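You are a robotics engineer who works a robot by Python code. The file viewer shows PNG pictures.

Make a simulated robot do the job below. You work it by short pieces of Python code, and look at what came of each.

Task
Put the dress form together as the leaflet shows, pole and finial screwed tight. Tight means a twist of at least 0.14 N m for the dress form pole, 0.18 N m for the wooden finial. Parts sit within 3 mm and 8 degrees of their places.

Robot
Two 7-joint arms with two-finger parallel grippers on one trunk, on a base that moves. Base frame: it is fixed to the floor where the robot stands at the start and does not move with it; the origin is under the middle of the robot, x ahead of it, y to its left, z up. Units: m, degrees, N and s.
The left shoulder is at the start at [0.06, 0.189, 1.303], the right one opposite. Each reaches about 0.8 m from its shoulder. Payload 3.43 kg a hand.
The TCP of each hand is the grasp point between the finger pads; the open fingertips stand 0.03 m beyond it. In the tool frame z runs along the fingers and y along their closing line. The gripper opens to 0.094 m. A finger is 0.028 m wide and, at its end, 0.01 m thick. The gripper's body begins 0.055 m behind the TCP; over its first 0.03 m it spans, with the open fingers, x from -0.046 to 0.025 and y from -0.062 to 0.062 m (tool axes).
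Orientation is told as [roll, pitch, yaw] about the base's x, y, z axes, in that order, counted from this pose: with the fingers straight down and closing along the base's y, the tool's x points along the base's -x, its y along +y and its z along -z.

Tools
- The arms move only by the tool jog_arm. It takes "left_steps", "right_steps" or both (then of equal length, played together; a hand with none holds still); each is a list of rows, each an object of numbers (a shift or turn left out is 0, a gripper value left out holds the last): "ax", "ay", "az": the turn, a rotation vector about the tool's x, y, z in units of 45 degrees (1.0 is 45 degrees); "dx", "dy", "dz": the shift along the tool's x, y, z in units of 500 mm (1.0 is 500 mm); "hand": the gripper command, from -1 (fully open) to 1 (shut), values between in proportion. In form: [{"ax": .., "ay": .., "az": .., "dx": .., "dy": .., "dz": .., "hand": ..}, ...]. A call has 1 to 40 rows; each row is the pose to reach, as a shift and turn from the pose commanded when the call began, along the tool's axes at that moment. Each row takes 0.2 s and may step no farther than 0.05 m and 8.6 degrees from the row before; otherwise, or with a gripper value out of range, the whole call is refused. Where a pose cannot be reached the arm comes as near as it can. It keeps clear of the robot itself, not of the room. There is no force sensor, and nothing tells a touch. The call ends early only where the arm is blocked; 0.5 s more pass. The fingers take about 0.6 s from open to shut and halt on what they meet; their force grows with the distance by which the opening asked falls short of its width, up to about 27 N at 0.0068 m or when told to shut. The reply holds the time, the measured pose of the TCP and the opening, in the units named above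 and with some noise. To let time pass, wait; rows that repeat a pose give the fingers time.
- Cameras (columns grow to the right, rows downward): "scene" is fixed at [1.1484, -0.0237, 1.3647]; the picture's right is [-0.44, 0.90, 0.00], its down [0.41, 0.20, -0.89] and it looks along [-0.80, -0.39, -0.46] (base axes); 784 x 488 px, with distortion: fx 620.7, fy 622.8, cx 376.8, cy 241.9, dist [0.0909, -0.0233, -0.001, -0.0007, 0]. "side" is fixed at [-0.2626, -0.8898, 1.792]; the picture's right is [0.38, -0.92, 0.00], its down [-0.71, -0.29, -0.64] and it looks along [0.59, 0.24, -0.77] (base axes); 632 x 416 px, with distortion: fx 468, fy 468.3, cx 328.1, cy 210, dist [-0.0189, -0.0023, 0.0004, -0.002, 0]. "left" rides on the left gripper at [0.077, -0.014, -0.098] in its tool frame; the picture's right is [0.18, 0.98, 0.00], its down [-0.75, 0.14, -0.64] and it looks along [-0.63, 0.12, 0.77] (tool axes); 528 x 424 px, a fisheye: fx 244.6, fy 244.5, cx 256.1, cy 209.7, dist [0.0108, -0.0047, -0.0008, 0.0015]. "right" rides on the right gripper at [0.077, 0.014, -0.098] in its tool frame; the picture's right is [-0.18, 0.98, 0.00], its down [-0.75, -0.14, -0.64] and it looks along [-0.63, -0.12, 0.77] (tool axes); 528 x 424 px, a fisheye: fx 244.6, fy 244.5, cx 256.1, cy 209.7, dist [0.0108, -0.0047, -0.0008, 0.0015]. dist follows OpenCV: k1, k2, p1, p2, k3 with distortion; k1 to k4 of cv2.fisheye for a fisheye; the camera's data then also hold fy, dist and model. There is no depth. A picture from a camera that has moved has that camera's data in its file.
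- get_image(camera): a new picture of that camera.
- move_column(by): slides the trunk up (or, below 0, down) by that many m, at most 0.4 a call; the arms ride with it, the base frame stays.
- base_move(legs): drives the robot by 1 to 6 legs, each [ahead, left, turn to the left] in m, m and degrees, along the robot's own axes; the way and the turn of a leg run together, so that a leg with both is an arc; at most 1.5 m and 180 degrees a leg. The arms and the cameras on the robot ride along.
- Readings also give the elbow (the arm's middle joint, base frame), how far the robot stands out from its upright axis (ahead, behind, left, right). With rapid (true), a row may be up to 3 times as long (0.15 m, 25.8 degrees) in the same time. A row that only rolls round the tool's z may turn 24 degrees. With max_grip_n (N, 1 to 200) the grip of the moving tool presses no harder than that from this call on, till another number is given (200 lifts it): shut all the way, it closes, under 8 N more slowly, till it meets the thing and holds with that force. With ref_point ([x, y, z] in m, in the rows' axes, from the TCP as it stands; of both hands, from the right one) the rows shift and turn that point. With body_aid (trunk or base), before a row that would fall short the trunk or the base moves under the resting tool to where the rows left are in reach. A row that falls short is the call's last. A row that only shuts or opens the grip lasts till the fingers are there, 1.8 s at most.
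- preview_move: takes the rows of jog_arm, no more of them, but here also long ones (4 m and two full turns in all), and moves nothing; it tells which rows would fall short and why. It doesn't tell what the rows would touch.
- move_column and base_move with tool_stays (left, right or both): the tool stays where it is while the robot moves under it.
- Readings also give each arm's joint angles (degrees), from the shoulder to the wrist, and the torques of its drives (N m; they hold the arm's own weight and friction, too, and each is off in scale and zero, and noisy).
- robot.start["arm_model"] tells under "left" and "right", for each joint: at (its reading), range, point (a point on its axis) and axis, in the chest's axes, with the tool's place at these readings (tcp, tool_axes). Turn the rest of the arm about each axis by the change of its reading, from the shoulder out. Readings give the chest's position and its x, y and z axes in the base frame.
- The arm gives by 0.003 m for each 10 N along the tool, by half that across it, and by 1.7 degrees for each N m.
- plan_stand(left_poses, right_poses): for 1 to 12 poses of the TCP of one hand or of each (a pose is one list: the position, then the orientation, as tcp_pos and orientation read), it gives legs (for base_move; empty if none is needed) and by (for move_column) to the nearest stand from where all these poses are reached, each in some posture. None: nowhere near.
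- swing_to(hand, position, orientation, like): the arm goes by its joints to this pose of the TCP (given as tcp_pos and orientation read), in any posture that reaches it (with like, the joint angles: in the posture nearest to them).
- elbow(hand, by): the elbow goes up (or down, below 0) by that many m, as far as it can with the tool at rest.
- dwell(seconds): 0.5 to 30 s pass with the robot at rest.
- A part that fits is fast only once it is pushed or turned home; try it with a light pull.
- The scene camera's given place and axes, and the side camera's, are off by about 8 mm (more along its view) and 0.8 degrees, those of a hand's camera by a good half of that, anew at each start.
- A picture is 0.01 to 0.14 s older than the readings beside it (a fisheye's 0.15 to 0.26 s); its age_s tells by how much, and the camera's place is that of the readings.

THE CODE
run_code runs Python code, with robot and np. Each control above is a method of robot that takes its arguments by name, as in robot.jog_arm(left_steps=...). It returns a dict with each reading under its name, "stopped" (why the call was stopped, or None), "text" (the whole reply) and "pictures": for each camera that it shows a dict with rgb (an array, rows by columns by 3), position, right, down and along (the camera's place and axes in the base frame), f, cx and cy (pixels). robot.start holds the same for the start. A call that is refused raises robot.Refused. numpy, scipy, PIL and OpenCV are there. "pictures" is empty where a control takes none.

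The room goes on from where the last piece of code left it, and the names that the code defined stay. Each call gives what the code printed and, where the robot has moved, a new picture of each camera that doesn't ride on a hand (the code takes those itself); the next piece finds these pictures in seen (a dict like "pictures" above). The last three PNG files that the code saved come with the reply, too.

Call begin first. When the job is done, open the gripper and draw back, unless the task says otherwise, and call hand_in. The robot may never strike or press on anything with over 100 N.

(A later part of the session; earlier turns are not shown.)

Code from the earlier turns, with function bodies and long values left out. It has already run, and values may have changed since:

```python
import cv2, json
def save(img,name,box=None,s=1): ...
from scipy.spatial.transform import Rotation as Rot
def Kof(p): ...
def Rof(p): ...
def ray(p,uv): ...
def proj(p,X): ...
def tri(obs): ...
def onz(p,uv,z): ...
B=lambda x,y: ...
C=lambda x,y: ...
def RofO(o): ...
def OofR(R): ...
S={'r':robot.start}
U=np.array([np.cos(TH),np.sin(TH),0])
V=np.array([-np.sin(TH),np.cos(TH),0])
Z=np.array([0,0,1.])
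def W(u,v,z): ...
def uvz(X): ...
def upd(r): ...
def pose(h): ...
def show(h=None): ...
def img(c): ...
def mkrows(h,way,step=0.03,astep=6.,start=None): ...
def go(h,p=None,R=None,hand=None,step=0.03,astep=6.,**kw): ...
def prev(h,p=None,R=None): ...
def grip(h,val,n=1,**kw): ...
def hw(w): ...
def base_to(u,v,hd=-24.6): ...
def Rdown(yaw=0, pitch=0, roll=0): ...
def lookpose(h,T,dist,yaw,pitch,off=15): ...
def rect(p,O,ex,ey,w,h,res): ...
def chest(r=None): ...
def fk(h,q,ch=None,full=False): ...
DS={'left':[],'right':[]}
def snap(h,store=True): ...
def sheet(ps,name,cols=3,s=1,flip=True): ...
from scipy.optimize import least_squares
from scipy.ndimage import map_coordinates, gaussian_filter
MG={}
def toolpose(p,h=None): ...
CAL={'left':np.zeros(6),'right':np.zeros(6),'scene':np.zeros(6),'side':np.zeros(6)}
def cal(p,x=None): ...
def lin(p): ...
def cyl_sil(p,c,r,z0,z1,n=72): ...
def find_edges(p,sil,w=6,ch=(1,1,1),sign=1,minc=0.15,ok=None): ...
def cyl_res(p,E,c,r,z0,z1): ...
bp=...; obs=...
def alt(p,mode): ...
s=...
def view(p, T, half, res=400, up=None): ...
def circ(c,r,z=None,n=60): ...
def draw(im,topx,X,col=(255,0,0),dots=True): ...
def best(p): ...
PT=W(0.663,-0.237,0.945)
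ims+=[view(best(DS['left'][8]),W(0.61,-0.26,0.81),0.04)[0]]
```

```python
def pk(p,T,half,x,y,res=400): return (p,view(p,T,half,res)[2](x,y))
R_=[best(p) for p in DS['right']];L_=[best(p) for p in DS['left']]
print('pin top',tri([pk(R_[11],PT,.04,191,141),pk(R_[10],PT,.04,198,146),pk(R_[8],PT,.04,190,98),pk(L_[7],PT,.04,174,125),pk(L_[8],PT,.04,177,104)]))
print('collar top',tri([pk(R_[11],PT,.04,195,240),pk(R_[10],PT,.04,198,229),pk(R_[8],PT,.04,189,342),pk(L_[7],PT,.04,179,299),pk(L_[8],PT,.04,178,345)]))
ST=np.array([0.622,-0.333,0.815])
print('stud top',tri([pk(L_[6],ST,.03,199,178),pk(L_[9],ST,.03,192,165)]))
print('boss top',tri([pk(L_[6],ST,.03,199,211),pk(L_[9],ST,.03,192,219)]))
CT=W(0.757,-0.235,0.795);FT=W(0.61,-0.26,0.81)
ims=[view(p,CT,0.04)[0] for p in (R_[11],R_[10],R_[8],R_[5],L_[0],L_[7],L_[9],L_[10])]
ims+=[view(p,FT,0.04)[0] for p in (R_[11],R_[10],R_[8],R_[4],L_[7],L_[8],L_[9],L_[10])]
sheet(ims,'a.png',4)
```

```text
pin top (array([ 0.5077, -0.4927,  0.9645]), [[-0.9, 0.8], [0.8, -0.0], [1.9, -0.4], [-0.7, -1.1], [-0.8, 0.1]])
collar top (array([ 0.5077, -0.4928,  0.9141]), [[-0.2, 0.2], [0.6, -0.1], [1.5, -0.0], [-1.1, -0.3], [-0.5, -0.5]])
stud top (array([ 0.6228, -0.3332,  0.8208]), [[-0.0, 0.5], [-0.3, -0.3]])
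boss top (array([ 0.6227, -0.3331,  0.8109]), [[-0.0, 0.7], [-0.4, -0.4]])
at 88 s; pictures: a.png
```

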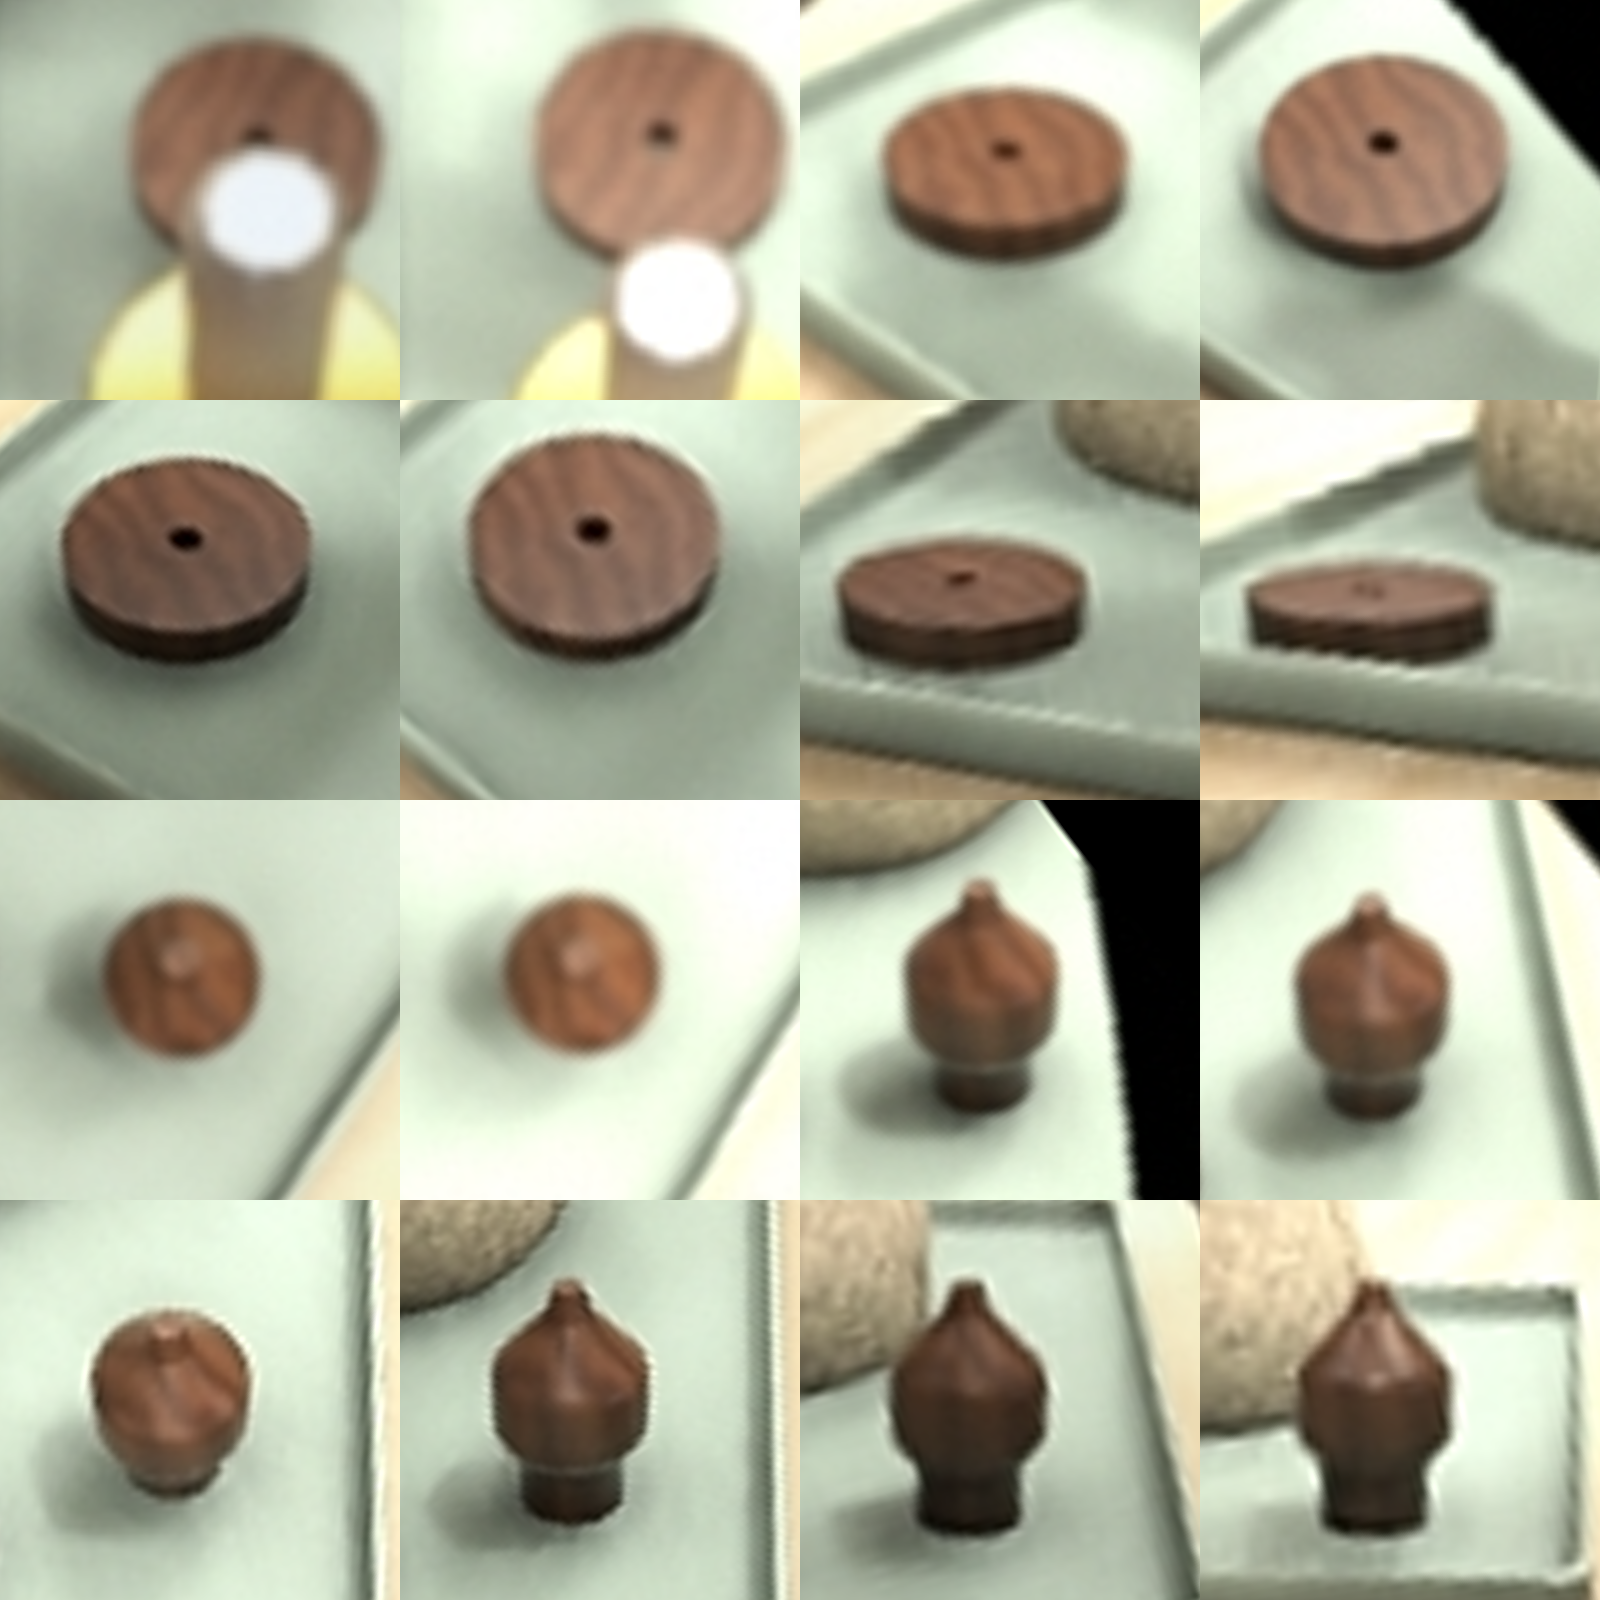

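```python
PTS={'pin':[('right',11,PT,191,141),('right',10,PT,198,146),('right',8,PT,190,98),('left',7,PT,174,125),('left',8,PT,177,104)],
'collar':[('right',11,PT,195,240),('right',10,PT,198,229),('right',8,PT,189,342),('left',7,PT,179,299),('left',8,PT,178,345)],
'cap':[('right',10,CT,261,133),('right',8,CT,206,151),('right',5,CT,183,143),('left',0,CT,185,138),('left',7,CT,193,130),('left',9,CT,161,178),('left',10,CT,168,189)],
'fin':[('right',11,FT,178,157),('right',10,FT,176,155),('right',8,FT,181,87),('right',4,FT,170,104),('left',7,FT,166,131),('left',8,FT,168,86),('left',9,FT,167,84),('left',10,FT,173,84)]}
PO={k:[(h,i,view(best(DS[h][i]),T_,0.04)[2](x,y)) for h,i,T_,x,y in v] for k,v in PTS.items()}
PO['stud']=[('left',6,pk(L_[6],ST,.03,199,178)[1]),('left',9,pk(L_[9],ST,.03,192,165)[1])]
PO['boss']=[('left',6,pk(L_[6],ST,.03,199,211)[1]),('left',9,pk(L_[9],ST,.03,192,219)[1])]
names=list(PO); X0=np.array([tri([(best(DS[h][i]),uv) for h,i,uv in PO[k]])[0] for k in names])
keys=[(h,i) for h in DS for i in range(len(DS[h]))]; base_p={k:alt(DS[k[0]][k[1]],'avg') for k in keys}
Eb={}
for k in keys:
    q=best(DS[k[0]][k[1]]); Eb[k]=find_edges(q,cyl_sil(q,np.array([0.6221,-0.3329]),0.085,0.780,0.789),w=4,minc=0.3,ok=lambda a,b:a<0.5 and b>0.62)
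def f(x):
    cs={'left':x[5:11],'right':x[11:17]}; X=x[17:35].reshape(6,3); off=x[35:].reshape(-1,3); Q={}; res=[]
    for j,k in enumerate(keys):
        q=cal(base_p[k],cs[k[0]]); q['position']=q['position']+off[j]; Q[k]=q
        res.append(cyl_res(q,Eb[k],x[:2],*x[2:5])/0.6)
    for n,Xn in zip(names,X):
        for h,i,uv in PO[n]: res.append((proj(Q[h,i],Xn)-uv)/0.35)
    res+=[off.ravel()/0.0006,x[5:8]/0.004,x[8:11]/0.008,x[11:14]/0.004,x[14:17]/0.008,(X[4,:2]-x[:2])/0.0002,(X[5,:2]-x[:2])/0.0002,(X[0,:2]-X[1,:2])/0.0002]
    return np.concatenate(res)
s=least_squares(f,np.r_[0.6221,-0.3329,0.085,0.78,0.789,CAL['left'],CAL['right'],X0.ravel(),np.zeros(3*len(keys))],loss='soft_l1',f_scale=2,x_scale=1e-3,max_nfev=30)
x=s.x; sg=np.sqrt(np.diag(np.linalg.inv(s.jac.T@s.jac)))
print(x[:5],x[5:11],x[11:17]); print(sg[:17]*1000)
PX=dict(zip(names,x[17:35].reshape(6,3)))
for k,v in PX.items(): print(k,v,uvz(v))
print(np.round(x[35:].reshape(-1,3)*1000,1).T)
CAL['left']=x[5:11];CAL['right']=x[11:17];bp=x[:5]
for h in DS:
    q=best(DS[h][7]); t,R=toolpose(alt(DS[h][7],'avg'))
    im=np.ascontiguousarray(cv2.resize(q['rgb'],None,fx=3,fy=3,interpolation=cv2.INTER_CUBIC))
    for sy in (-1,1):
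        X=np.array([[xx,sy*0.047,zz] for xx in(-.014,.014) for zz in np.linspace(-0.03,0.03,13)]+[[xx,sy*yy,0.03] for xx in np.linspace(-.014,.014,8) for yy in (0.047,0.057)])
        draw(im,lambda X:proj(q,X)*3+1,t+X@R.T)
    save(im[::-1,::-1],h+'.png',(200,400,1400,950))
```

```text
[ 0.6222 -0.333   0.0848  0.7807  0.789 ] [ 0.0008 -0.0011 -0.     -0.0033  0.0023  0.0129] [-0.0028  0.0075  0.0036 -0.0039  0.0061 -0.0001]
[0.1969 0.1907 0.2115 0.8959 0.6391 0.4756 0.5852 0.6588 1.5075 1.7502 1.4264 0.4698 0.6475 0.6985 1.7576 1.5522 1.6237]
pin [ 0.5075 -0.4927  0.9643] [ 0.6665 -0.2367  0.9643]
collar [ 0.5075 -0.4927  0.9139] [ 0.6666 -0.2367  0.9139]
cap [ 0.5971 -0.5462  0.7934] [ 0.7703 -0.2481  0.7934]
fin [ 0.4508 -0.4944  0.8337] [ 0.6157 -0.2619  0.8337]
stud [ 0.6222 -0.333   0.8212] [ 0.7044 -0.0438  0.8212]
boss [ 0.6222 -0.333   0.8111] [ 0.7043 -0.0438  0.8111]
[[ 0.6 -0.2 -1.3 -0.6 -0.7 -0.3  0.8 -0.3 -0.1 -0.9 -0.   0.1  0.5 -0.7 -0.8  0.6  0.2  0.2  0.5  0.8  1.4  0.4 -0.1 -0.2]
 [ 0.3 -0.1  0.   0.6  0.5 -0.3 -0.1 -0.4  0.3 -0.2  0.3 -0.1 -0.3 -0.1 -0.1 -0.2  0.3 -1.6 -0.3  0.5  0.2  0.1  0.6 -0.2]
 [-0.1 -0.2  0.7 -0.1 -0.1 -0.5 -0.2  0.4  0.2 -0.  -0.2 -0.2  0.1  0.4  0.1  0.2  0.8  0.1 -0.1 -0.4 -0.3  0.3 -0.6 -0.1]]
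at 88 s; pictures: left.png, right.png
```

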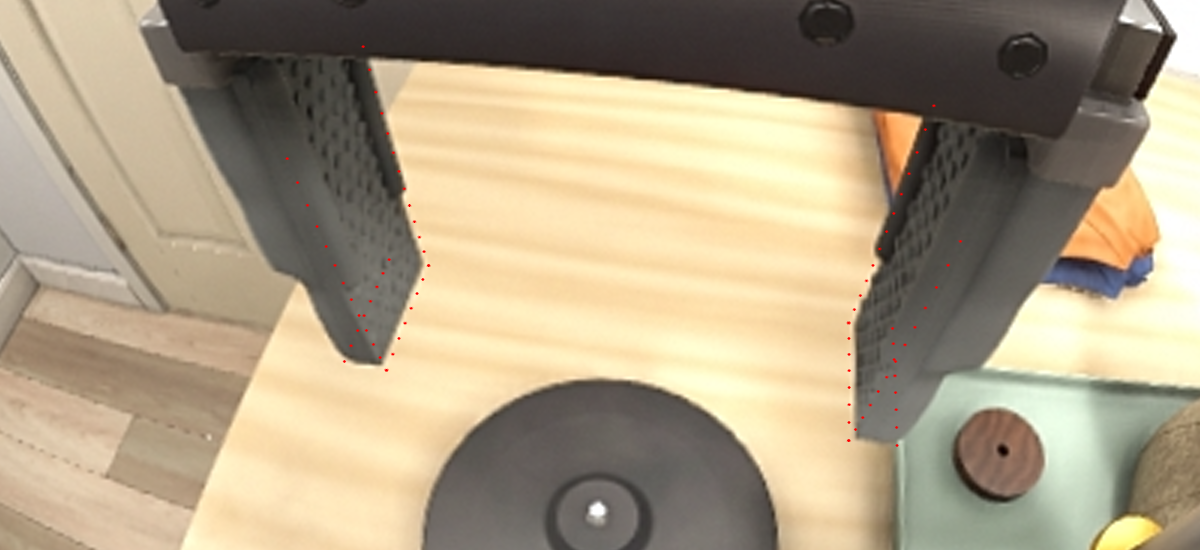

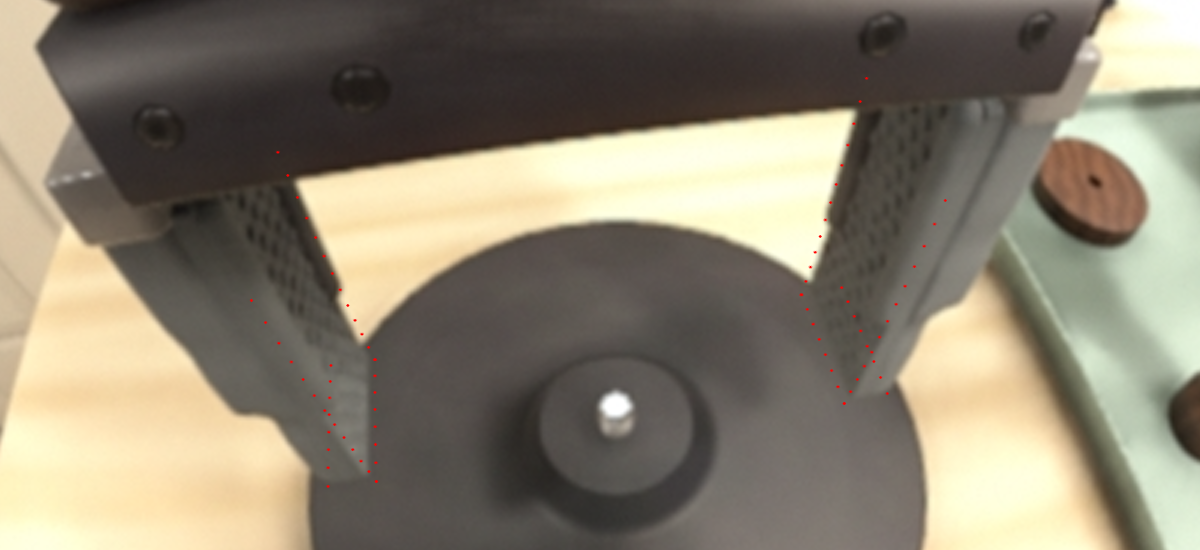

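```python
def est(h,n=3):
    A=[];O=[]
    for i in range(n):
        r=upd(robot.dwell(seconds=0.5)); A.append(r[h+'_tcp_pos']);O.append(RofO(r[h+'_orientation']))
    p=dict(img(h)); p['tcp']=np.mean(A,0); p['Rt']=Rot.from_matrix(O).mean().as_matrix(); p['h']=h; p['q']=r[h+'_joint angles']
    t,R=toolpose(p); t=(t+p['tcp'])/2; R=Rot.from_matrix([R,p['Rt']]).mean().as_matrix()
    q=best(p); q['T']=t; q['R']=R
    return q
def rel(h,dp=(0,0,0),dR=None,R=None,hand=None,step=0.03,astep=6.,**kw):
    # world shift dp, world turn dR, from the commanded pose
    p0,Rr=pose(h); Rn=Rr if dR is None else dR@Rr
    return upd(robot.jog_arm(**{h+'_steps':mkrows(h,[(p0+np.array(dp),Rn,hand)],step,astep)},**kw))
def fine(h,p,R,it=2,tol=0.0005):
    for i in range(it+1):
        q=est(h); e=p-q['T']; dR=R@q['R'].T; a=np.degrees(Rot.from_matrix(dR).as_rotvec())
        print('  fine err mm',np.round(uvz(e)*1000,1),'deg',np.round(uvz(a),2))
        if i==it or (np.linalg.norm(e)<tol and np.linalg.norm(a)<0.2): break
        rel(h,e,dR)
    return q
SP=PX['stud'].copy()
pl=W(0.704,0.10,0.90); Rl=Rdown(-90,45)
r=upd(robot.swing_to(hand='left',position=[float(a) for a in W(0.66,0.2,1.0)],orientation=[float(a) for a in OofR(Rdown(-45,20))],like=[-10,40,40,80,-40,0,0])); show('left')
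go('left',pl,Rl); show('left')
PP=PX['pin'].copy()
go('right',np.r_[PP[:2],1.005],Rdown(),hand=hw(0.05))
q=fine('right',np.r_[PP[:2],1.005],Rdown())
im,tp,_=view(q,np.r_[PP[:2],0.93],0.05,700)
draw(im,tp,circ(PP,0.0078));draw(im,tp,circ(PX['collar'],0.019));draw(im,tp,circ(PP,0.013,0.7835))
save(im,'a.png')
```

```text
left pos [0.6836, -0.0925, 1.0009] uvz [0.6601 0.2005 1.0009] ori [-0.1, -19.9, -69.7] w 0.094 
   q [10.3, 24.7, 41.7, 108.0, -70.7, -17.4, 15.8] tq [0.09, -11.32, -8.01, -1.74, 0.04, -0.26, -0.01] elb [0.5981, -0.0089, 1.4599]
left pos [0.6825, -0.2022, 0.8978] uvz [0.7047 0.1003 0.8978] ori [0.2, -45.1, -114.8] w 0.094 
   q [6.9, 64.8, 29.0, 77.0, -105.6, -46.8, 12.1] tq [0.11, -15.35, -7.28, -1.55, 0.13, -0.66, 0.02] elb [0.6643, -0.0439, 1.3056]
  fine err mm [-1.   0.1 -1.2] deg [ 0.33  0.12 -0.01]
  fine err mm [1.1 0.  0.4] deg [ 0.28  0.13 -0.03]
  fine err mm [-0.1  0.8 -0.1] deg [-0.46 -0.   -0.02]
at 100 s; pictures: scene, side, a.png
```

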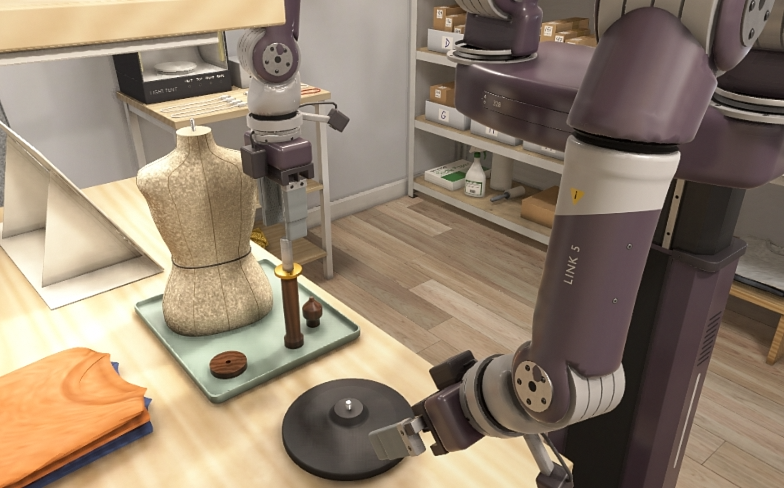

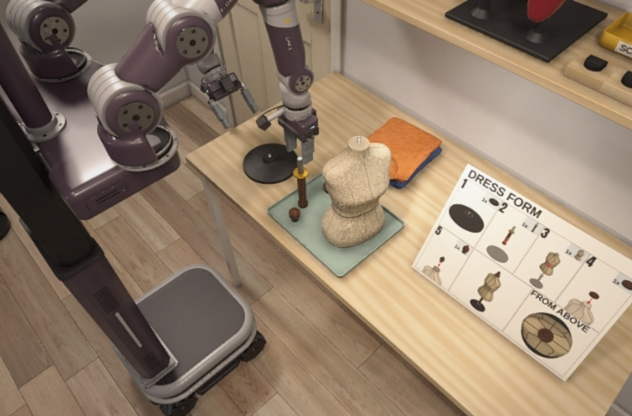

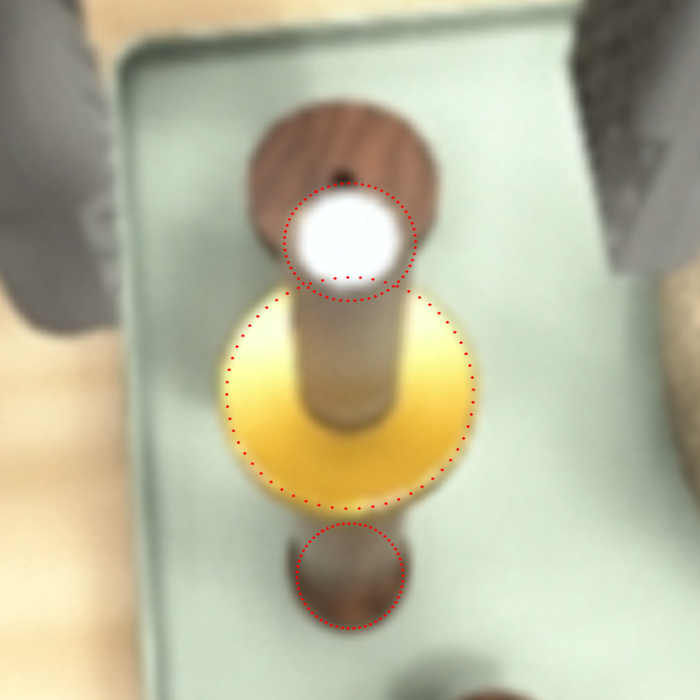

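```python
def ecol(p,c,r,z0,z1,w=4,ch=(1,0.3,-1.3),sign=-1,minc=0.06): return find_edges(p,cyl_sil(p,c,r,z0,z1),w=w,ch=ch,sign=sign,minc=minc)
def fitxy(p,E,c,r,z0,z1,fr=False):
    s=least_squares(lambda x:cyl_res(p,E,c[:2]+x[:2],r+(x[2] if fr else 0),z0,z1),np.zeros(3 if fr else 2),loss='soft_l1',f_scale=0.3,x_scale=1e-3)
    return c[:2]+s.x[:2],(r+s.x[2] if fr else r),np.median(np.abs(s.fun)),len(E)
def inhand(q,X):
    t,R=toolpose(q); return (np.array(X)-t)@R
rel('right',(0,0,-0.057),step=0.015)
q=est('right'); print(uvz(q['T']),OofR(q['R']))
E=ecol(q,PP,0.02,0.910,0.914); c,r,e,n=fitxy(q,E,PP,0.02,0.910,0.914,True); print(c,r,e,n,'in hand',inhand(q,np.r_[c,0.914]))
im,tp,_=view(q,np.r_[PP[:2],0.93],0.05,700)
draw(im,tp,circ(PP,0.008));draw(im,tp,circ(c,r,0.914));draw(im,tp,circ(PP,0.014,0.7835))
ql=est('left',1); im2,tp2,_=view(ql,np.r_[PP[:2],0.90],0.13,700)
sheet([im,im2],'a.png',2)
```

```text
[ 0.667  -0.2398  0.9485] [  0.4456   0.06   -24.5786]
[ 0.5078 -0.4934] 0.019755907980691934 0.21364938004192205 57 in hand [-0.0002  0.0024  0.0345]
at 103 s; pictures: scene, side, a.png
```

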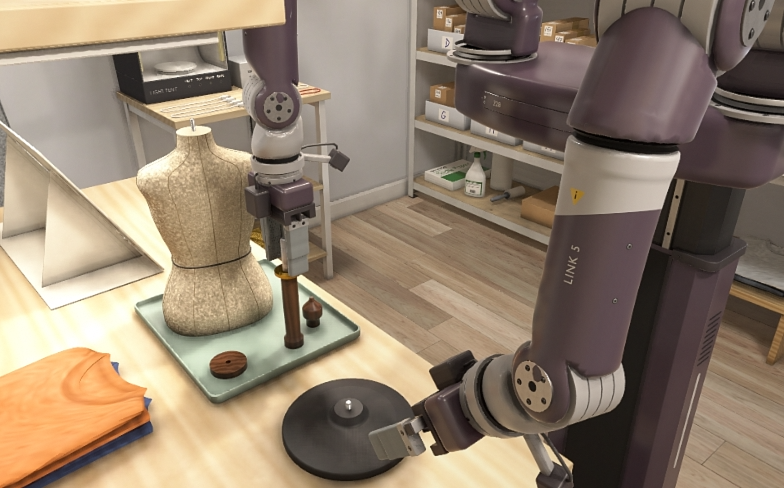

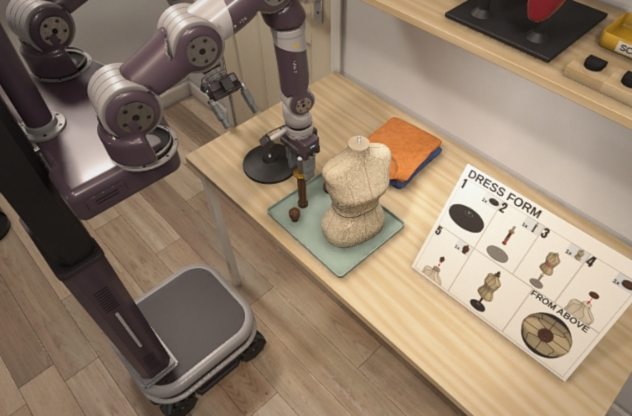

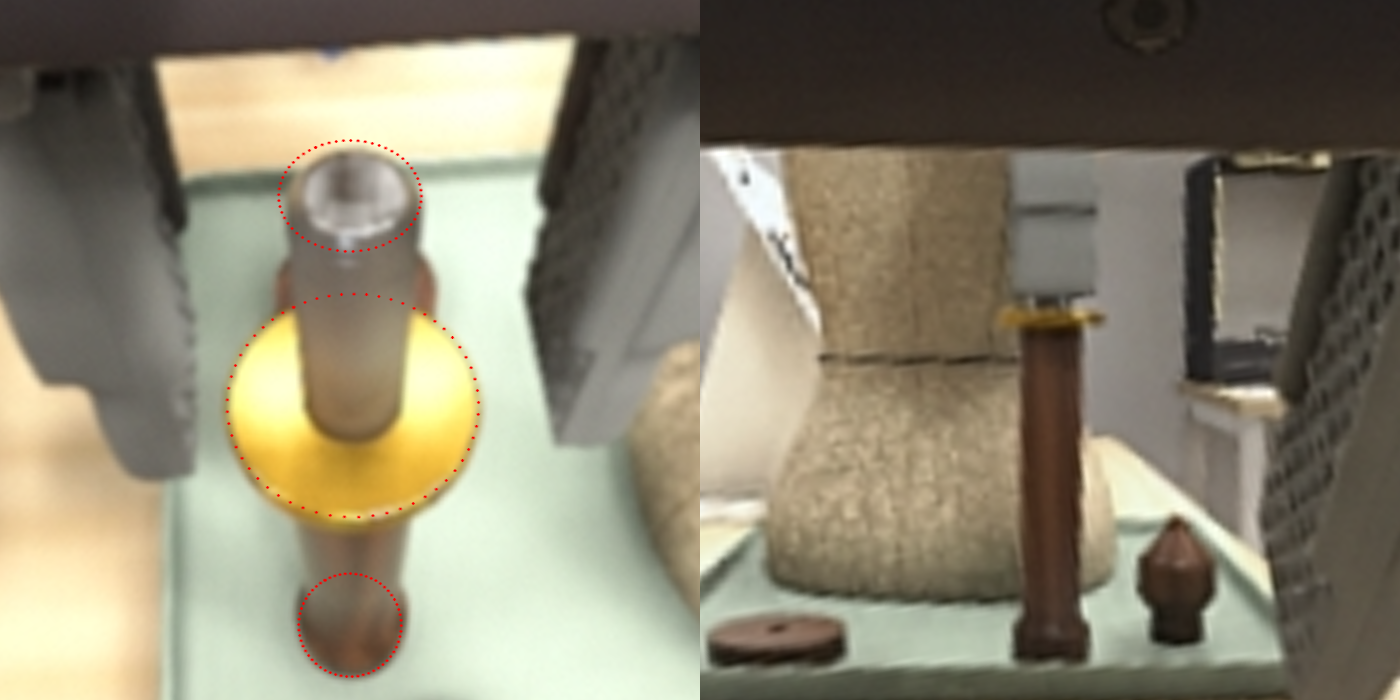

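```python
rel('right',0.0022*V,Rot.from_rotvec(U*np.radians(-0.15)).as_matrix())
q=est('right'); E=ecol(q,PP,0.02,0.910,0.914); c,r,e,n=fitxy(q,E,PP,0.02,0.910,0.914,True); print(c,r,e,n,'in hand',inhand(q,np.r_[c,0.914]),OofR(q['R']))
grip('right',hw(0.026),2)
grip('right',1,3,max_grip_n=6); show('right')
grip('right',1,3,max_grip_n=200); show('right')
q=est('right'); E=ecol(q,PP,0.02,0.910,0.914); c,r,e,n=fitxy(q,E,PP,0.02,0.910,0.914,True); print(c,r,e,n,'in hand',inhand(q,np.r_[c,0.914]),OofR(q['R']),q['T'])
zgrasp=q['T'][2]
rel('right',(0,0,0.06),step=0.012)
q=est('right'); show('right')
im,tp,_=view(q,q['T']-0.03*Z,0.05,700)
ql=est('left',1); im2,tp2,_=view(ql,np.r_[PP[:2],0.90],0.13,700)
sheet([im,im2],'a.png',2)
```

```text
[ 0.5089 -0.493 ] 0.01993368363572934 0.23740433756960858 59 in hand [-0.0005  0.0005  0.0356] [  0.4445   0.0067 -24.5889]
right pos [0.5079, -0.4936, 0.9497] uvz [ 0.6673 -0.2374  0.9497] ori [0.2, 0.1, -24.4] w 0.0159 
   q [10.0, 61.5, -7.0, 121.9, 3.7, 3.5, -13.5] tq [0.1, -10.35, -5.04, -1.72, -0.12, 0.1, -0.01] elb [0.4642, -0.4622, 1.4232]
right pos [0.508, -0.4933, 0.9497] uvz [ 0.6672 -0.2371  0.9497] ori [0.1, 0.1, -24.8] w 0.0153 
   q [9.9, 61.5, -7.0, 121.9, 2.3, 3.6, -11.7] tq [-0.09, -10.39, -5.09, -1.71, -0.09, 0.06, -0.02] elb [0.4646, -0.4621, 1.4256]
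[ 0.5086 -0.4933] 0.019905286305664245 0.31343292490815294 28 in hand [-0.0005  0.0003  0.036 ] [  0.177    0.0913 -24.8266] [ 0.508  -0.4935  0.95  ]
right pos [0.5073, -0.4931, 1.009] uvz [ 0.6665 -0.2372  1.009 ] ori [0.2, 0.1, -24.8] w 0.0153 
   q [9.9, 51.3, -8.5, 126.7, 1.2, 10.5, -10.5] tq [0.09, -10.2, -5.31, -2.59, -0.05, 0.05, -0.06] elb [0.4411, -0.4436, 1.4769]
at 114 s; pictures: scene, side, a.png
```

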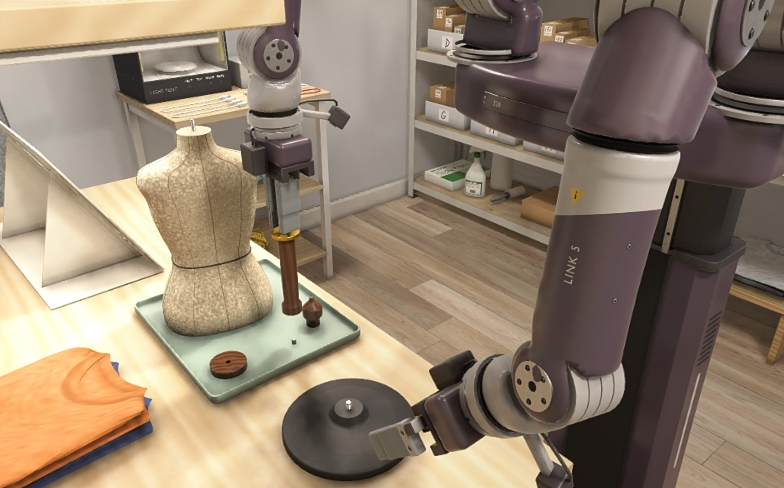

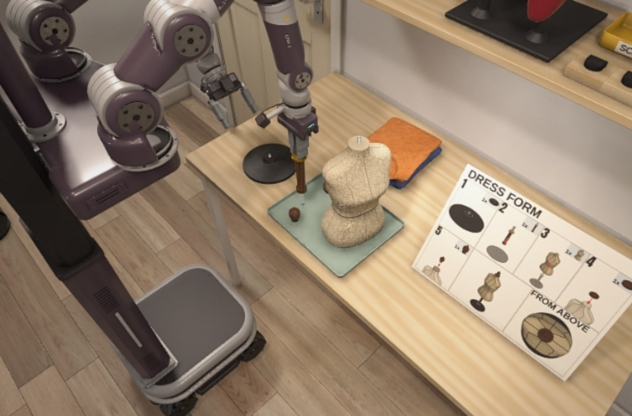

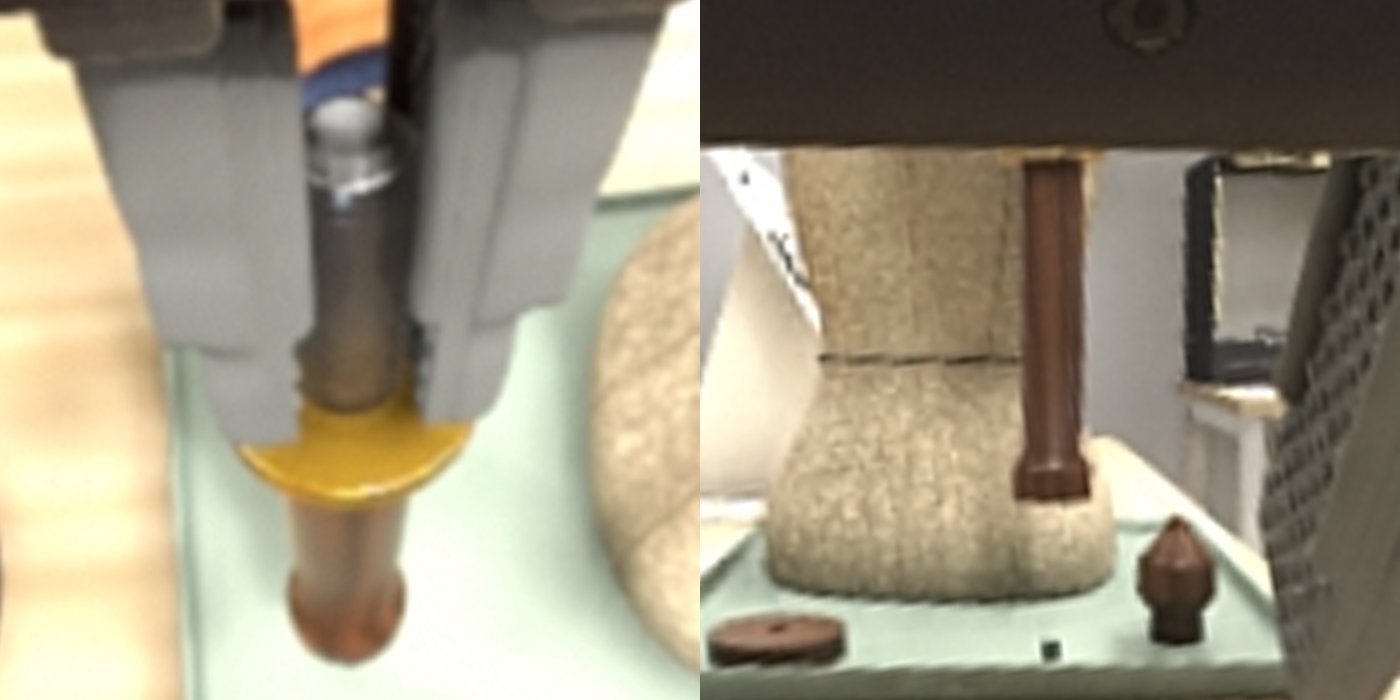

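```python
go('right',np.r_[SP[:2],1.009],Rdown(),step=0.02)
go('right',np.r_[SP[:2],1.005],Rdown(150),astep=8)
go('left',W(0.704,0.045,0.862),Rdown(-90,45),step=0.015)
q=fine('right',np.r_[SP[:2],0.995],Rdown(150),it=1); show()
ql=est('left')
im,tp,_=view(q,np.r_[SP[:2],0.83],0.05,700); draw(im,tp,circ(SP,0.0848,0.789)); draw(im,tp,circ(SP,0.018,0.811)); draw(im,tp,circ(SP,0.014,0.8285),(0,255,0))
im2,tp2,_=view(ql,np.r_[SP[:2],0.83],0.035,700); draw(im2,tp2,circ(SP,0.018,0.811));draw(im2,tp2,circ(SP,0.004,0.821));draw(im2,tp2,circ(SP,0.014,0.8285),(0,255,0))
sheet([im,im2],'a.png',2); sheet([ql],'b.png',1,2)
```

```text
fine err mm [ 1.6 -2.6 -8.8] deg [-0.06  0.11 -0.32]
  fine err mm [-0.2  0.3 -1. ] deg [-0.13  0.13 -0.29]
left pos [0.6576, -0.2522, 0.8616] uvz [0.7029 0.0444 0.8616] ori [0.2, -45.1, -114.6] w 0.094 
   q [-1.5, 71.6, 29.3, 70.7, -96.8, -45.4, 11.5] tq [0.35, -15.18, -7.93, -1.72, 0.19, -0.72, 0.01] elb [0.6492, -0.0861, 1.2697]
right pos [0.6236, -0.3343, 0.996] uvz [ 0.7062 -0.0444  0.996 ] ori [-0.1, 0.1, 125.8] w 0.0153 
   q [-19.4, 55.0, -3.6, 109.6, 0.1, 18.7, -130.6] tq [0.07, -11.31, -6.25, -3.48, -0.06, 0.04, -0.05] elb [0.5012, -0.3248, 1.4457]
t 125.3 base [0.249, -0.1036, -24.2] chest [0.2511, -0.1051, 1.2839] trunk [-0.856, 0.134] out [0.522, 0.243, 0.256, 0.272]
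at 127 s; pictures: scene, side, a.png, b.png
```

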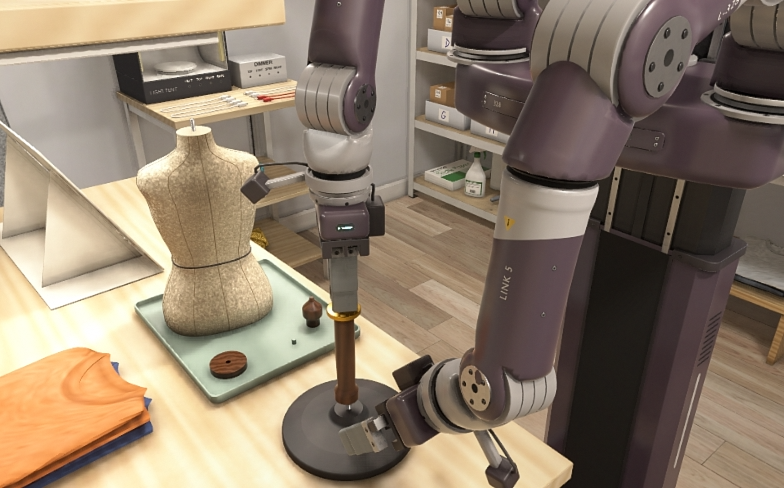

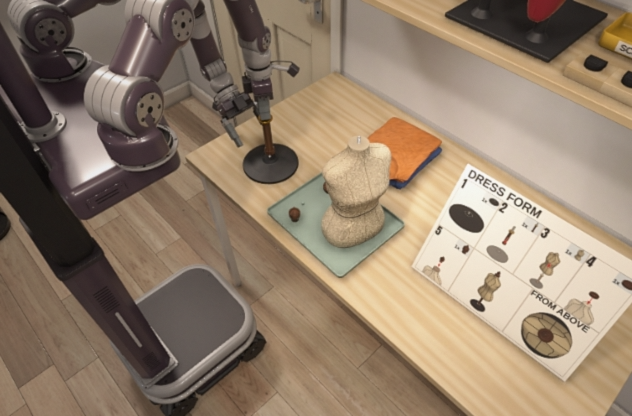

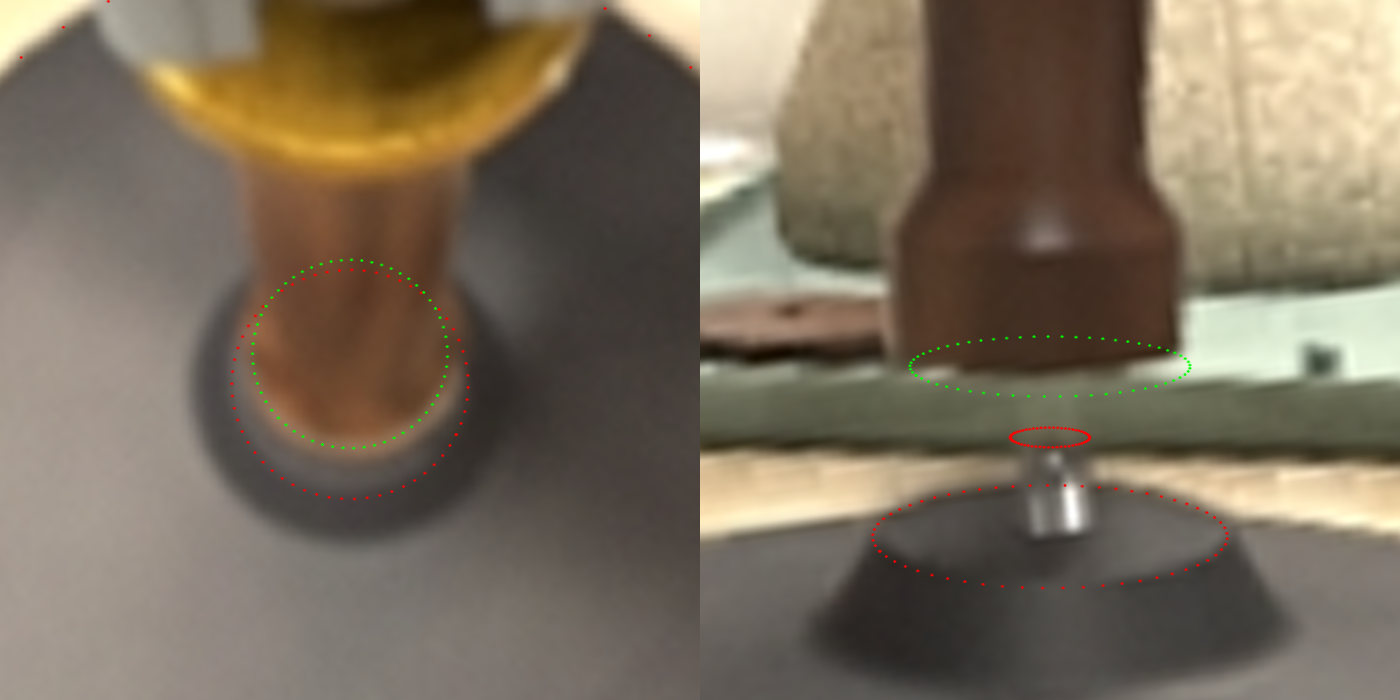

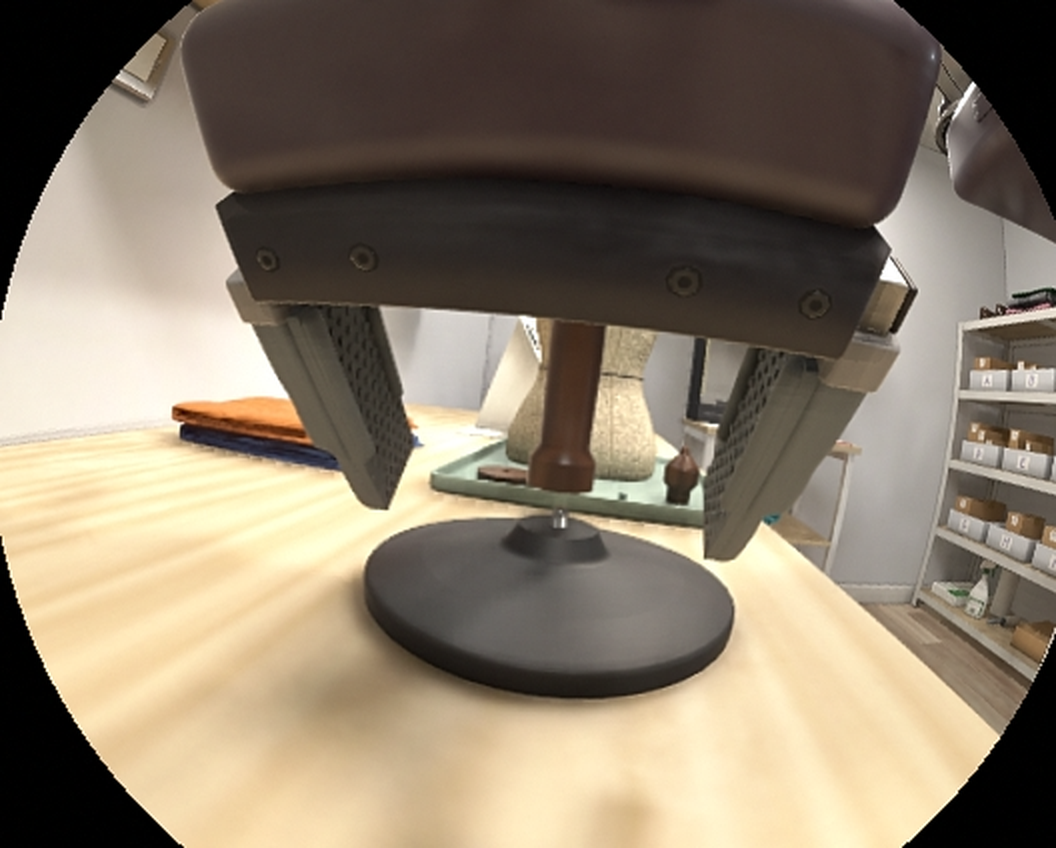

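```python
def look2(zc=0.822,name='a.png',half=0.03):
    q=est('right',2); ql=est('left',1)
    im,tp,_=view(q,np.r_[SP[:2],zc],half,600); im2,tp2,_=view(ql,np.r_[SP[:2],zc],half,600)
    s=img('scene'); im3,_,_=view(s,np.array([0.6197,-0.3291,0.8247])+np.array([0.002,-0.006,0]),half,600)
    ims=[]
    for i in (im,im2,im3):
        i=(255*(i/255.)**0.7).astype(np.uint8)
        for k in range(0,600,50): cv2.line(i,(k,0),(k,8 if k%100 else 16),(255,0,0),1); cv2.line(i,(0,k),(8 if k%100 else 16,k),(255,0,0),1)
        ims.append(i)
    sheet(ims,name,3); print('T',uvz(q['T']),OofR(q['R']),S['r']['right_joint torques'],S['r']['right_grip_width']); return q,ql
rel('right',W(-0.0016,0.0008,-0.007),step=0.004)
q,ql=look2()
```

```text
T [ 0.7021 -0.0433  0.9885] [ -0.1252   0.0766 125.7249] [0.04, -11.42, -6.15, -3.4, -0.06, 0.03, -0.04] 0.0153
at 129 s; pictures: scene, side, a.png
```

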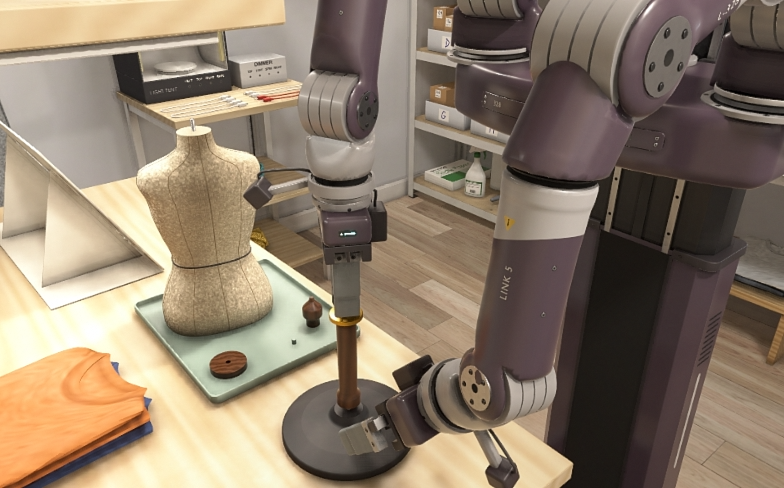

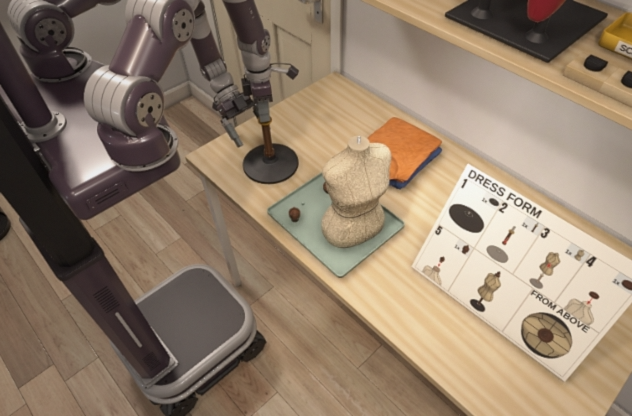

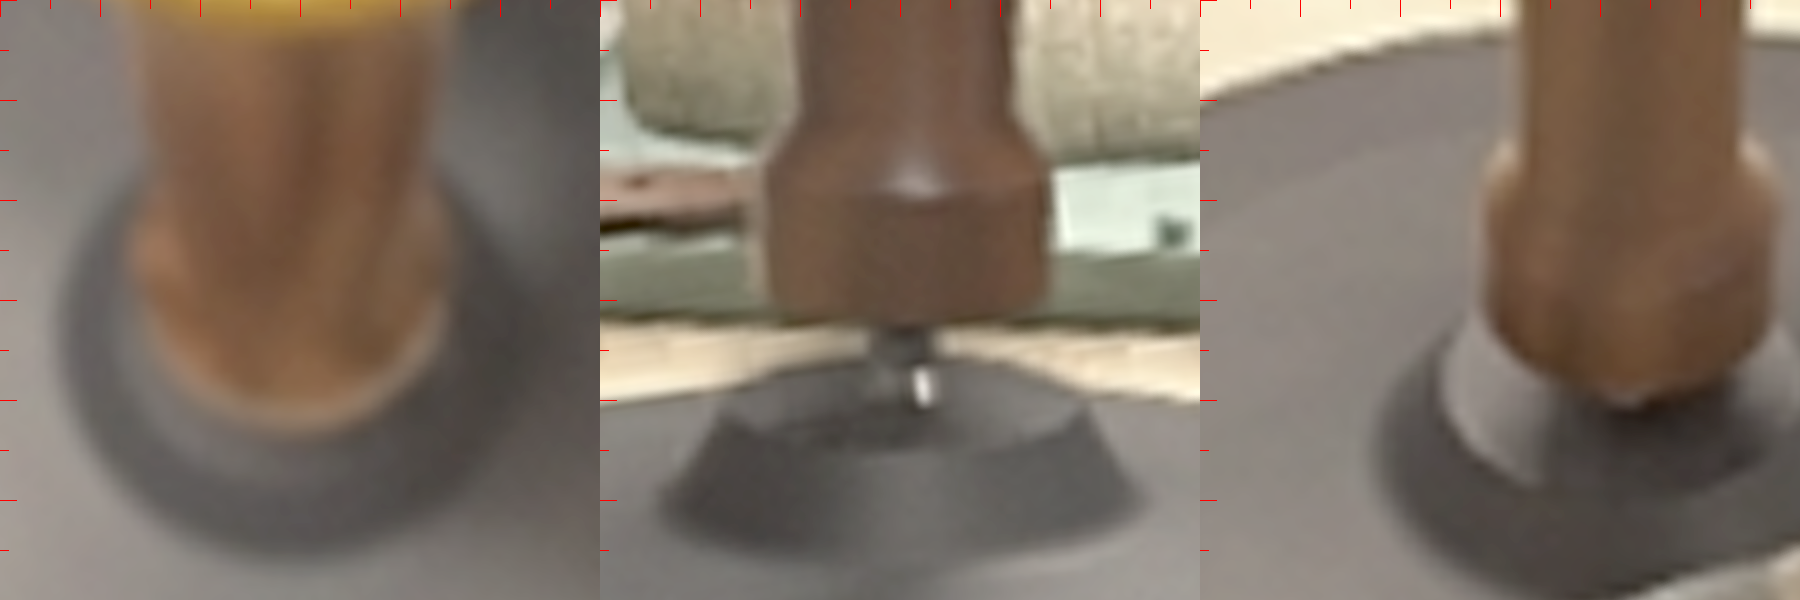

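```python
def tq(h,n=6):
    A=[upd(robot.dwell(seconds=0.5))[h+'_joint torques'] for i in range(n)]
    return np.mean(A,0)
t0=tq('right');print(t0)
rel('right',W(0.0002,0,-0.005),step=0.0015)
print(tq('right')-t0)
q,ql=look2()
```

```text
[  0.08   -11.4033  -6.1883  -3.4     -0.05     0.03    -0.06  ]
[-0.0317 -0.27   -0.2417 -0.3183  0.0033 -0.125   0.    ]
T [ 0.7038 -0.0432  0.984 ] [ -0.0341  -0.0204 125.6773] [0.06, -11.64, -6.41, -3.74, -0.03, -0.1, -0.06] 0.0153
at 138 s; pictures: scene, side, a.png
```

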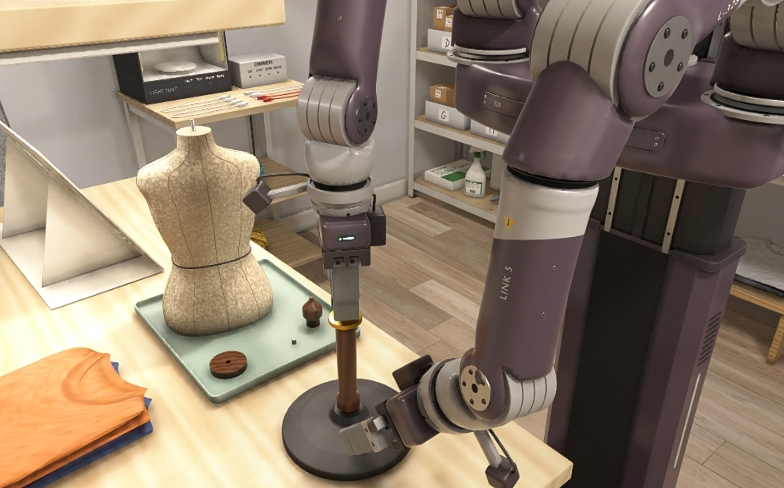

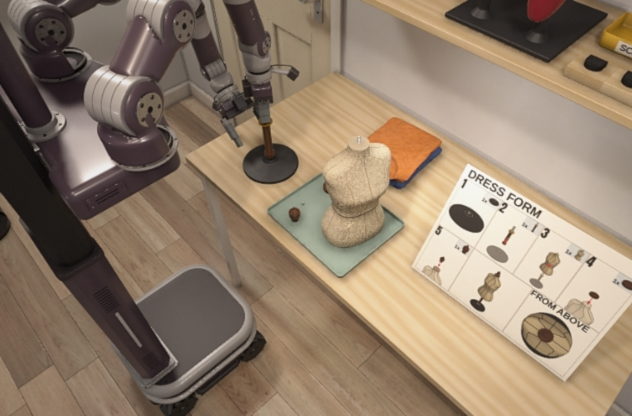

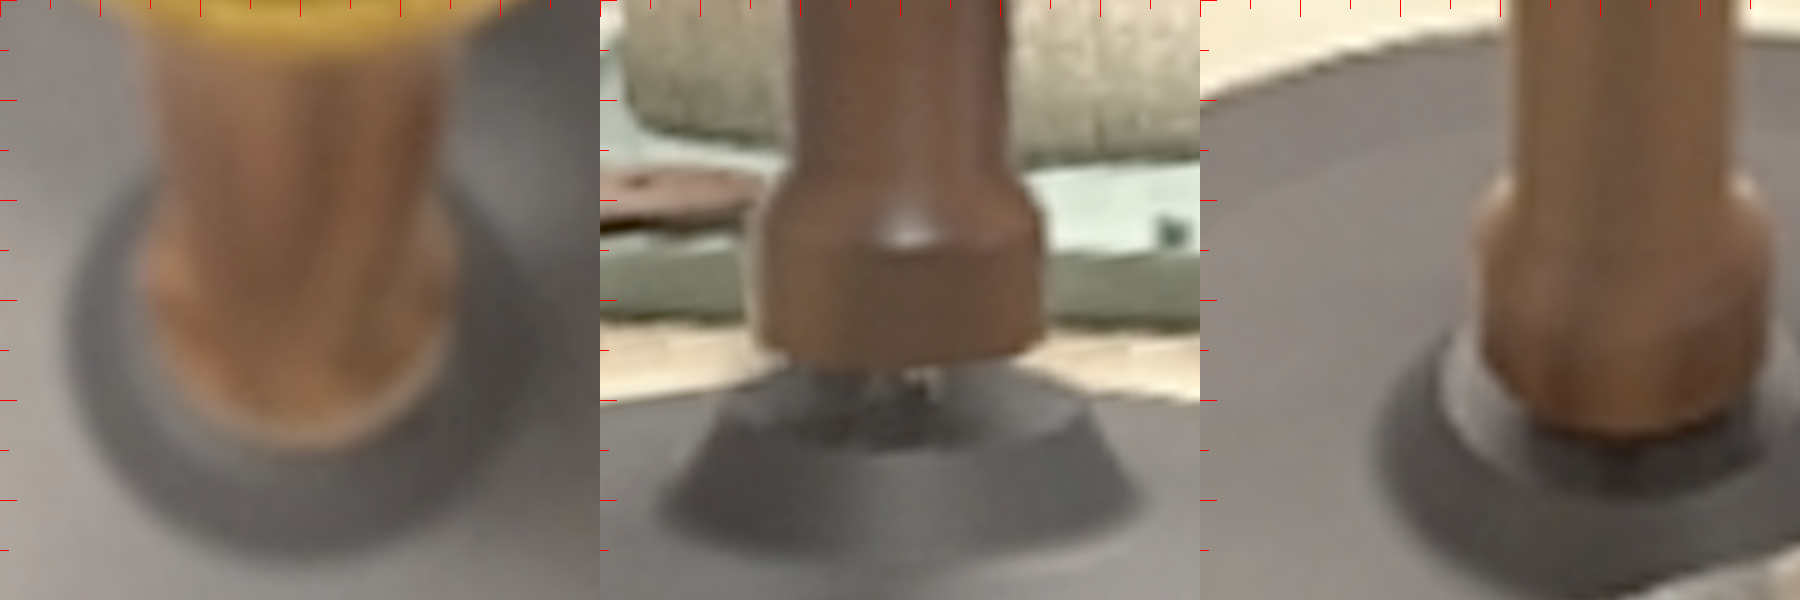

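```python
QL=ql
def lview(T=None,half=0.03,res=600):
    p=img('left'); q=dict(QL); q['rgb']=p['rgb']; return view(q,np.r_[SP[:2],0.822] if T is None else T,half,res)[0]
def footz(im):
    a=im.astype(float); g=(a[...,0]-a[...,1])/(a.sum(2)+30)
    pr=gaussian_filter(g[:,260:350].mean(1),4); d=np.gradient(pr); i=250+np.argmin(d[250:470]); return i
print(footz(lview()))
ims=[]
for k in range(3):
    rel('right',W(0,0,-0.0015)); t=tq('right',4)-t0; im=lview(); ims.append(im); print(k,t,footz(im),S['r']['right_tcp_pos'])
    if t[1]>0.8: break
sheet(ims,'a.png',3)
```

```text
367
0 [ 0.6625 -0.0867 -0.1592 -0.39   -0.0975 -0.15    0.    ] 382 [0.6235, -0.3339, 0.9836]
1 [ 0.765   0.7158  0.3383 -0.0225 -0.1125 -0.19    0.    ] 383 [0.6235, -0.334, 0.9835]
2 [-0.2875  2.4808  1.4308  0.7575  0.0325 -0.135   0.015 ] 384 [0.6236, -0.3337, 0.9835]
at 145 s; pictures: scene, side, a.png
```

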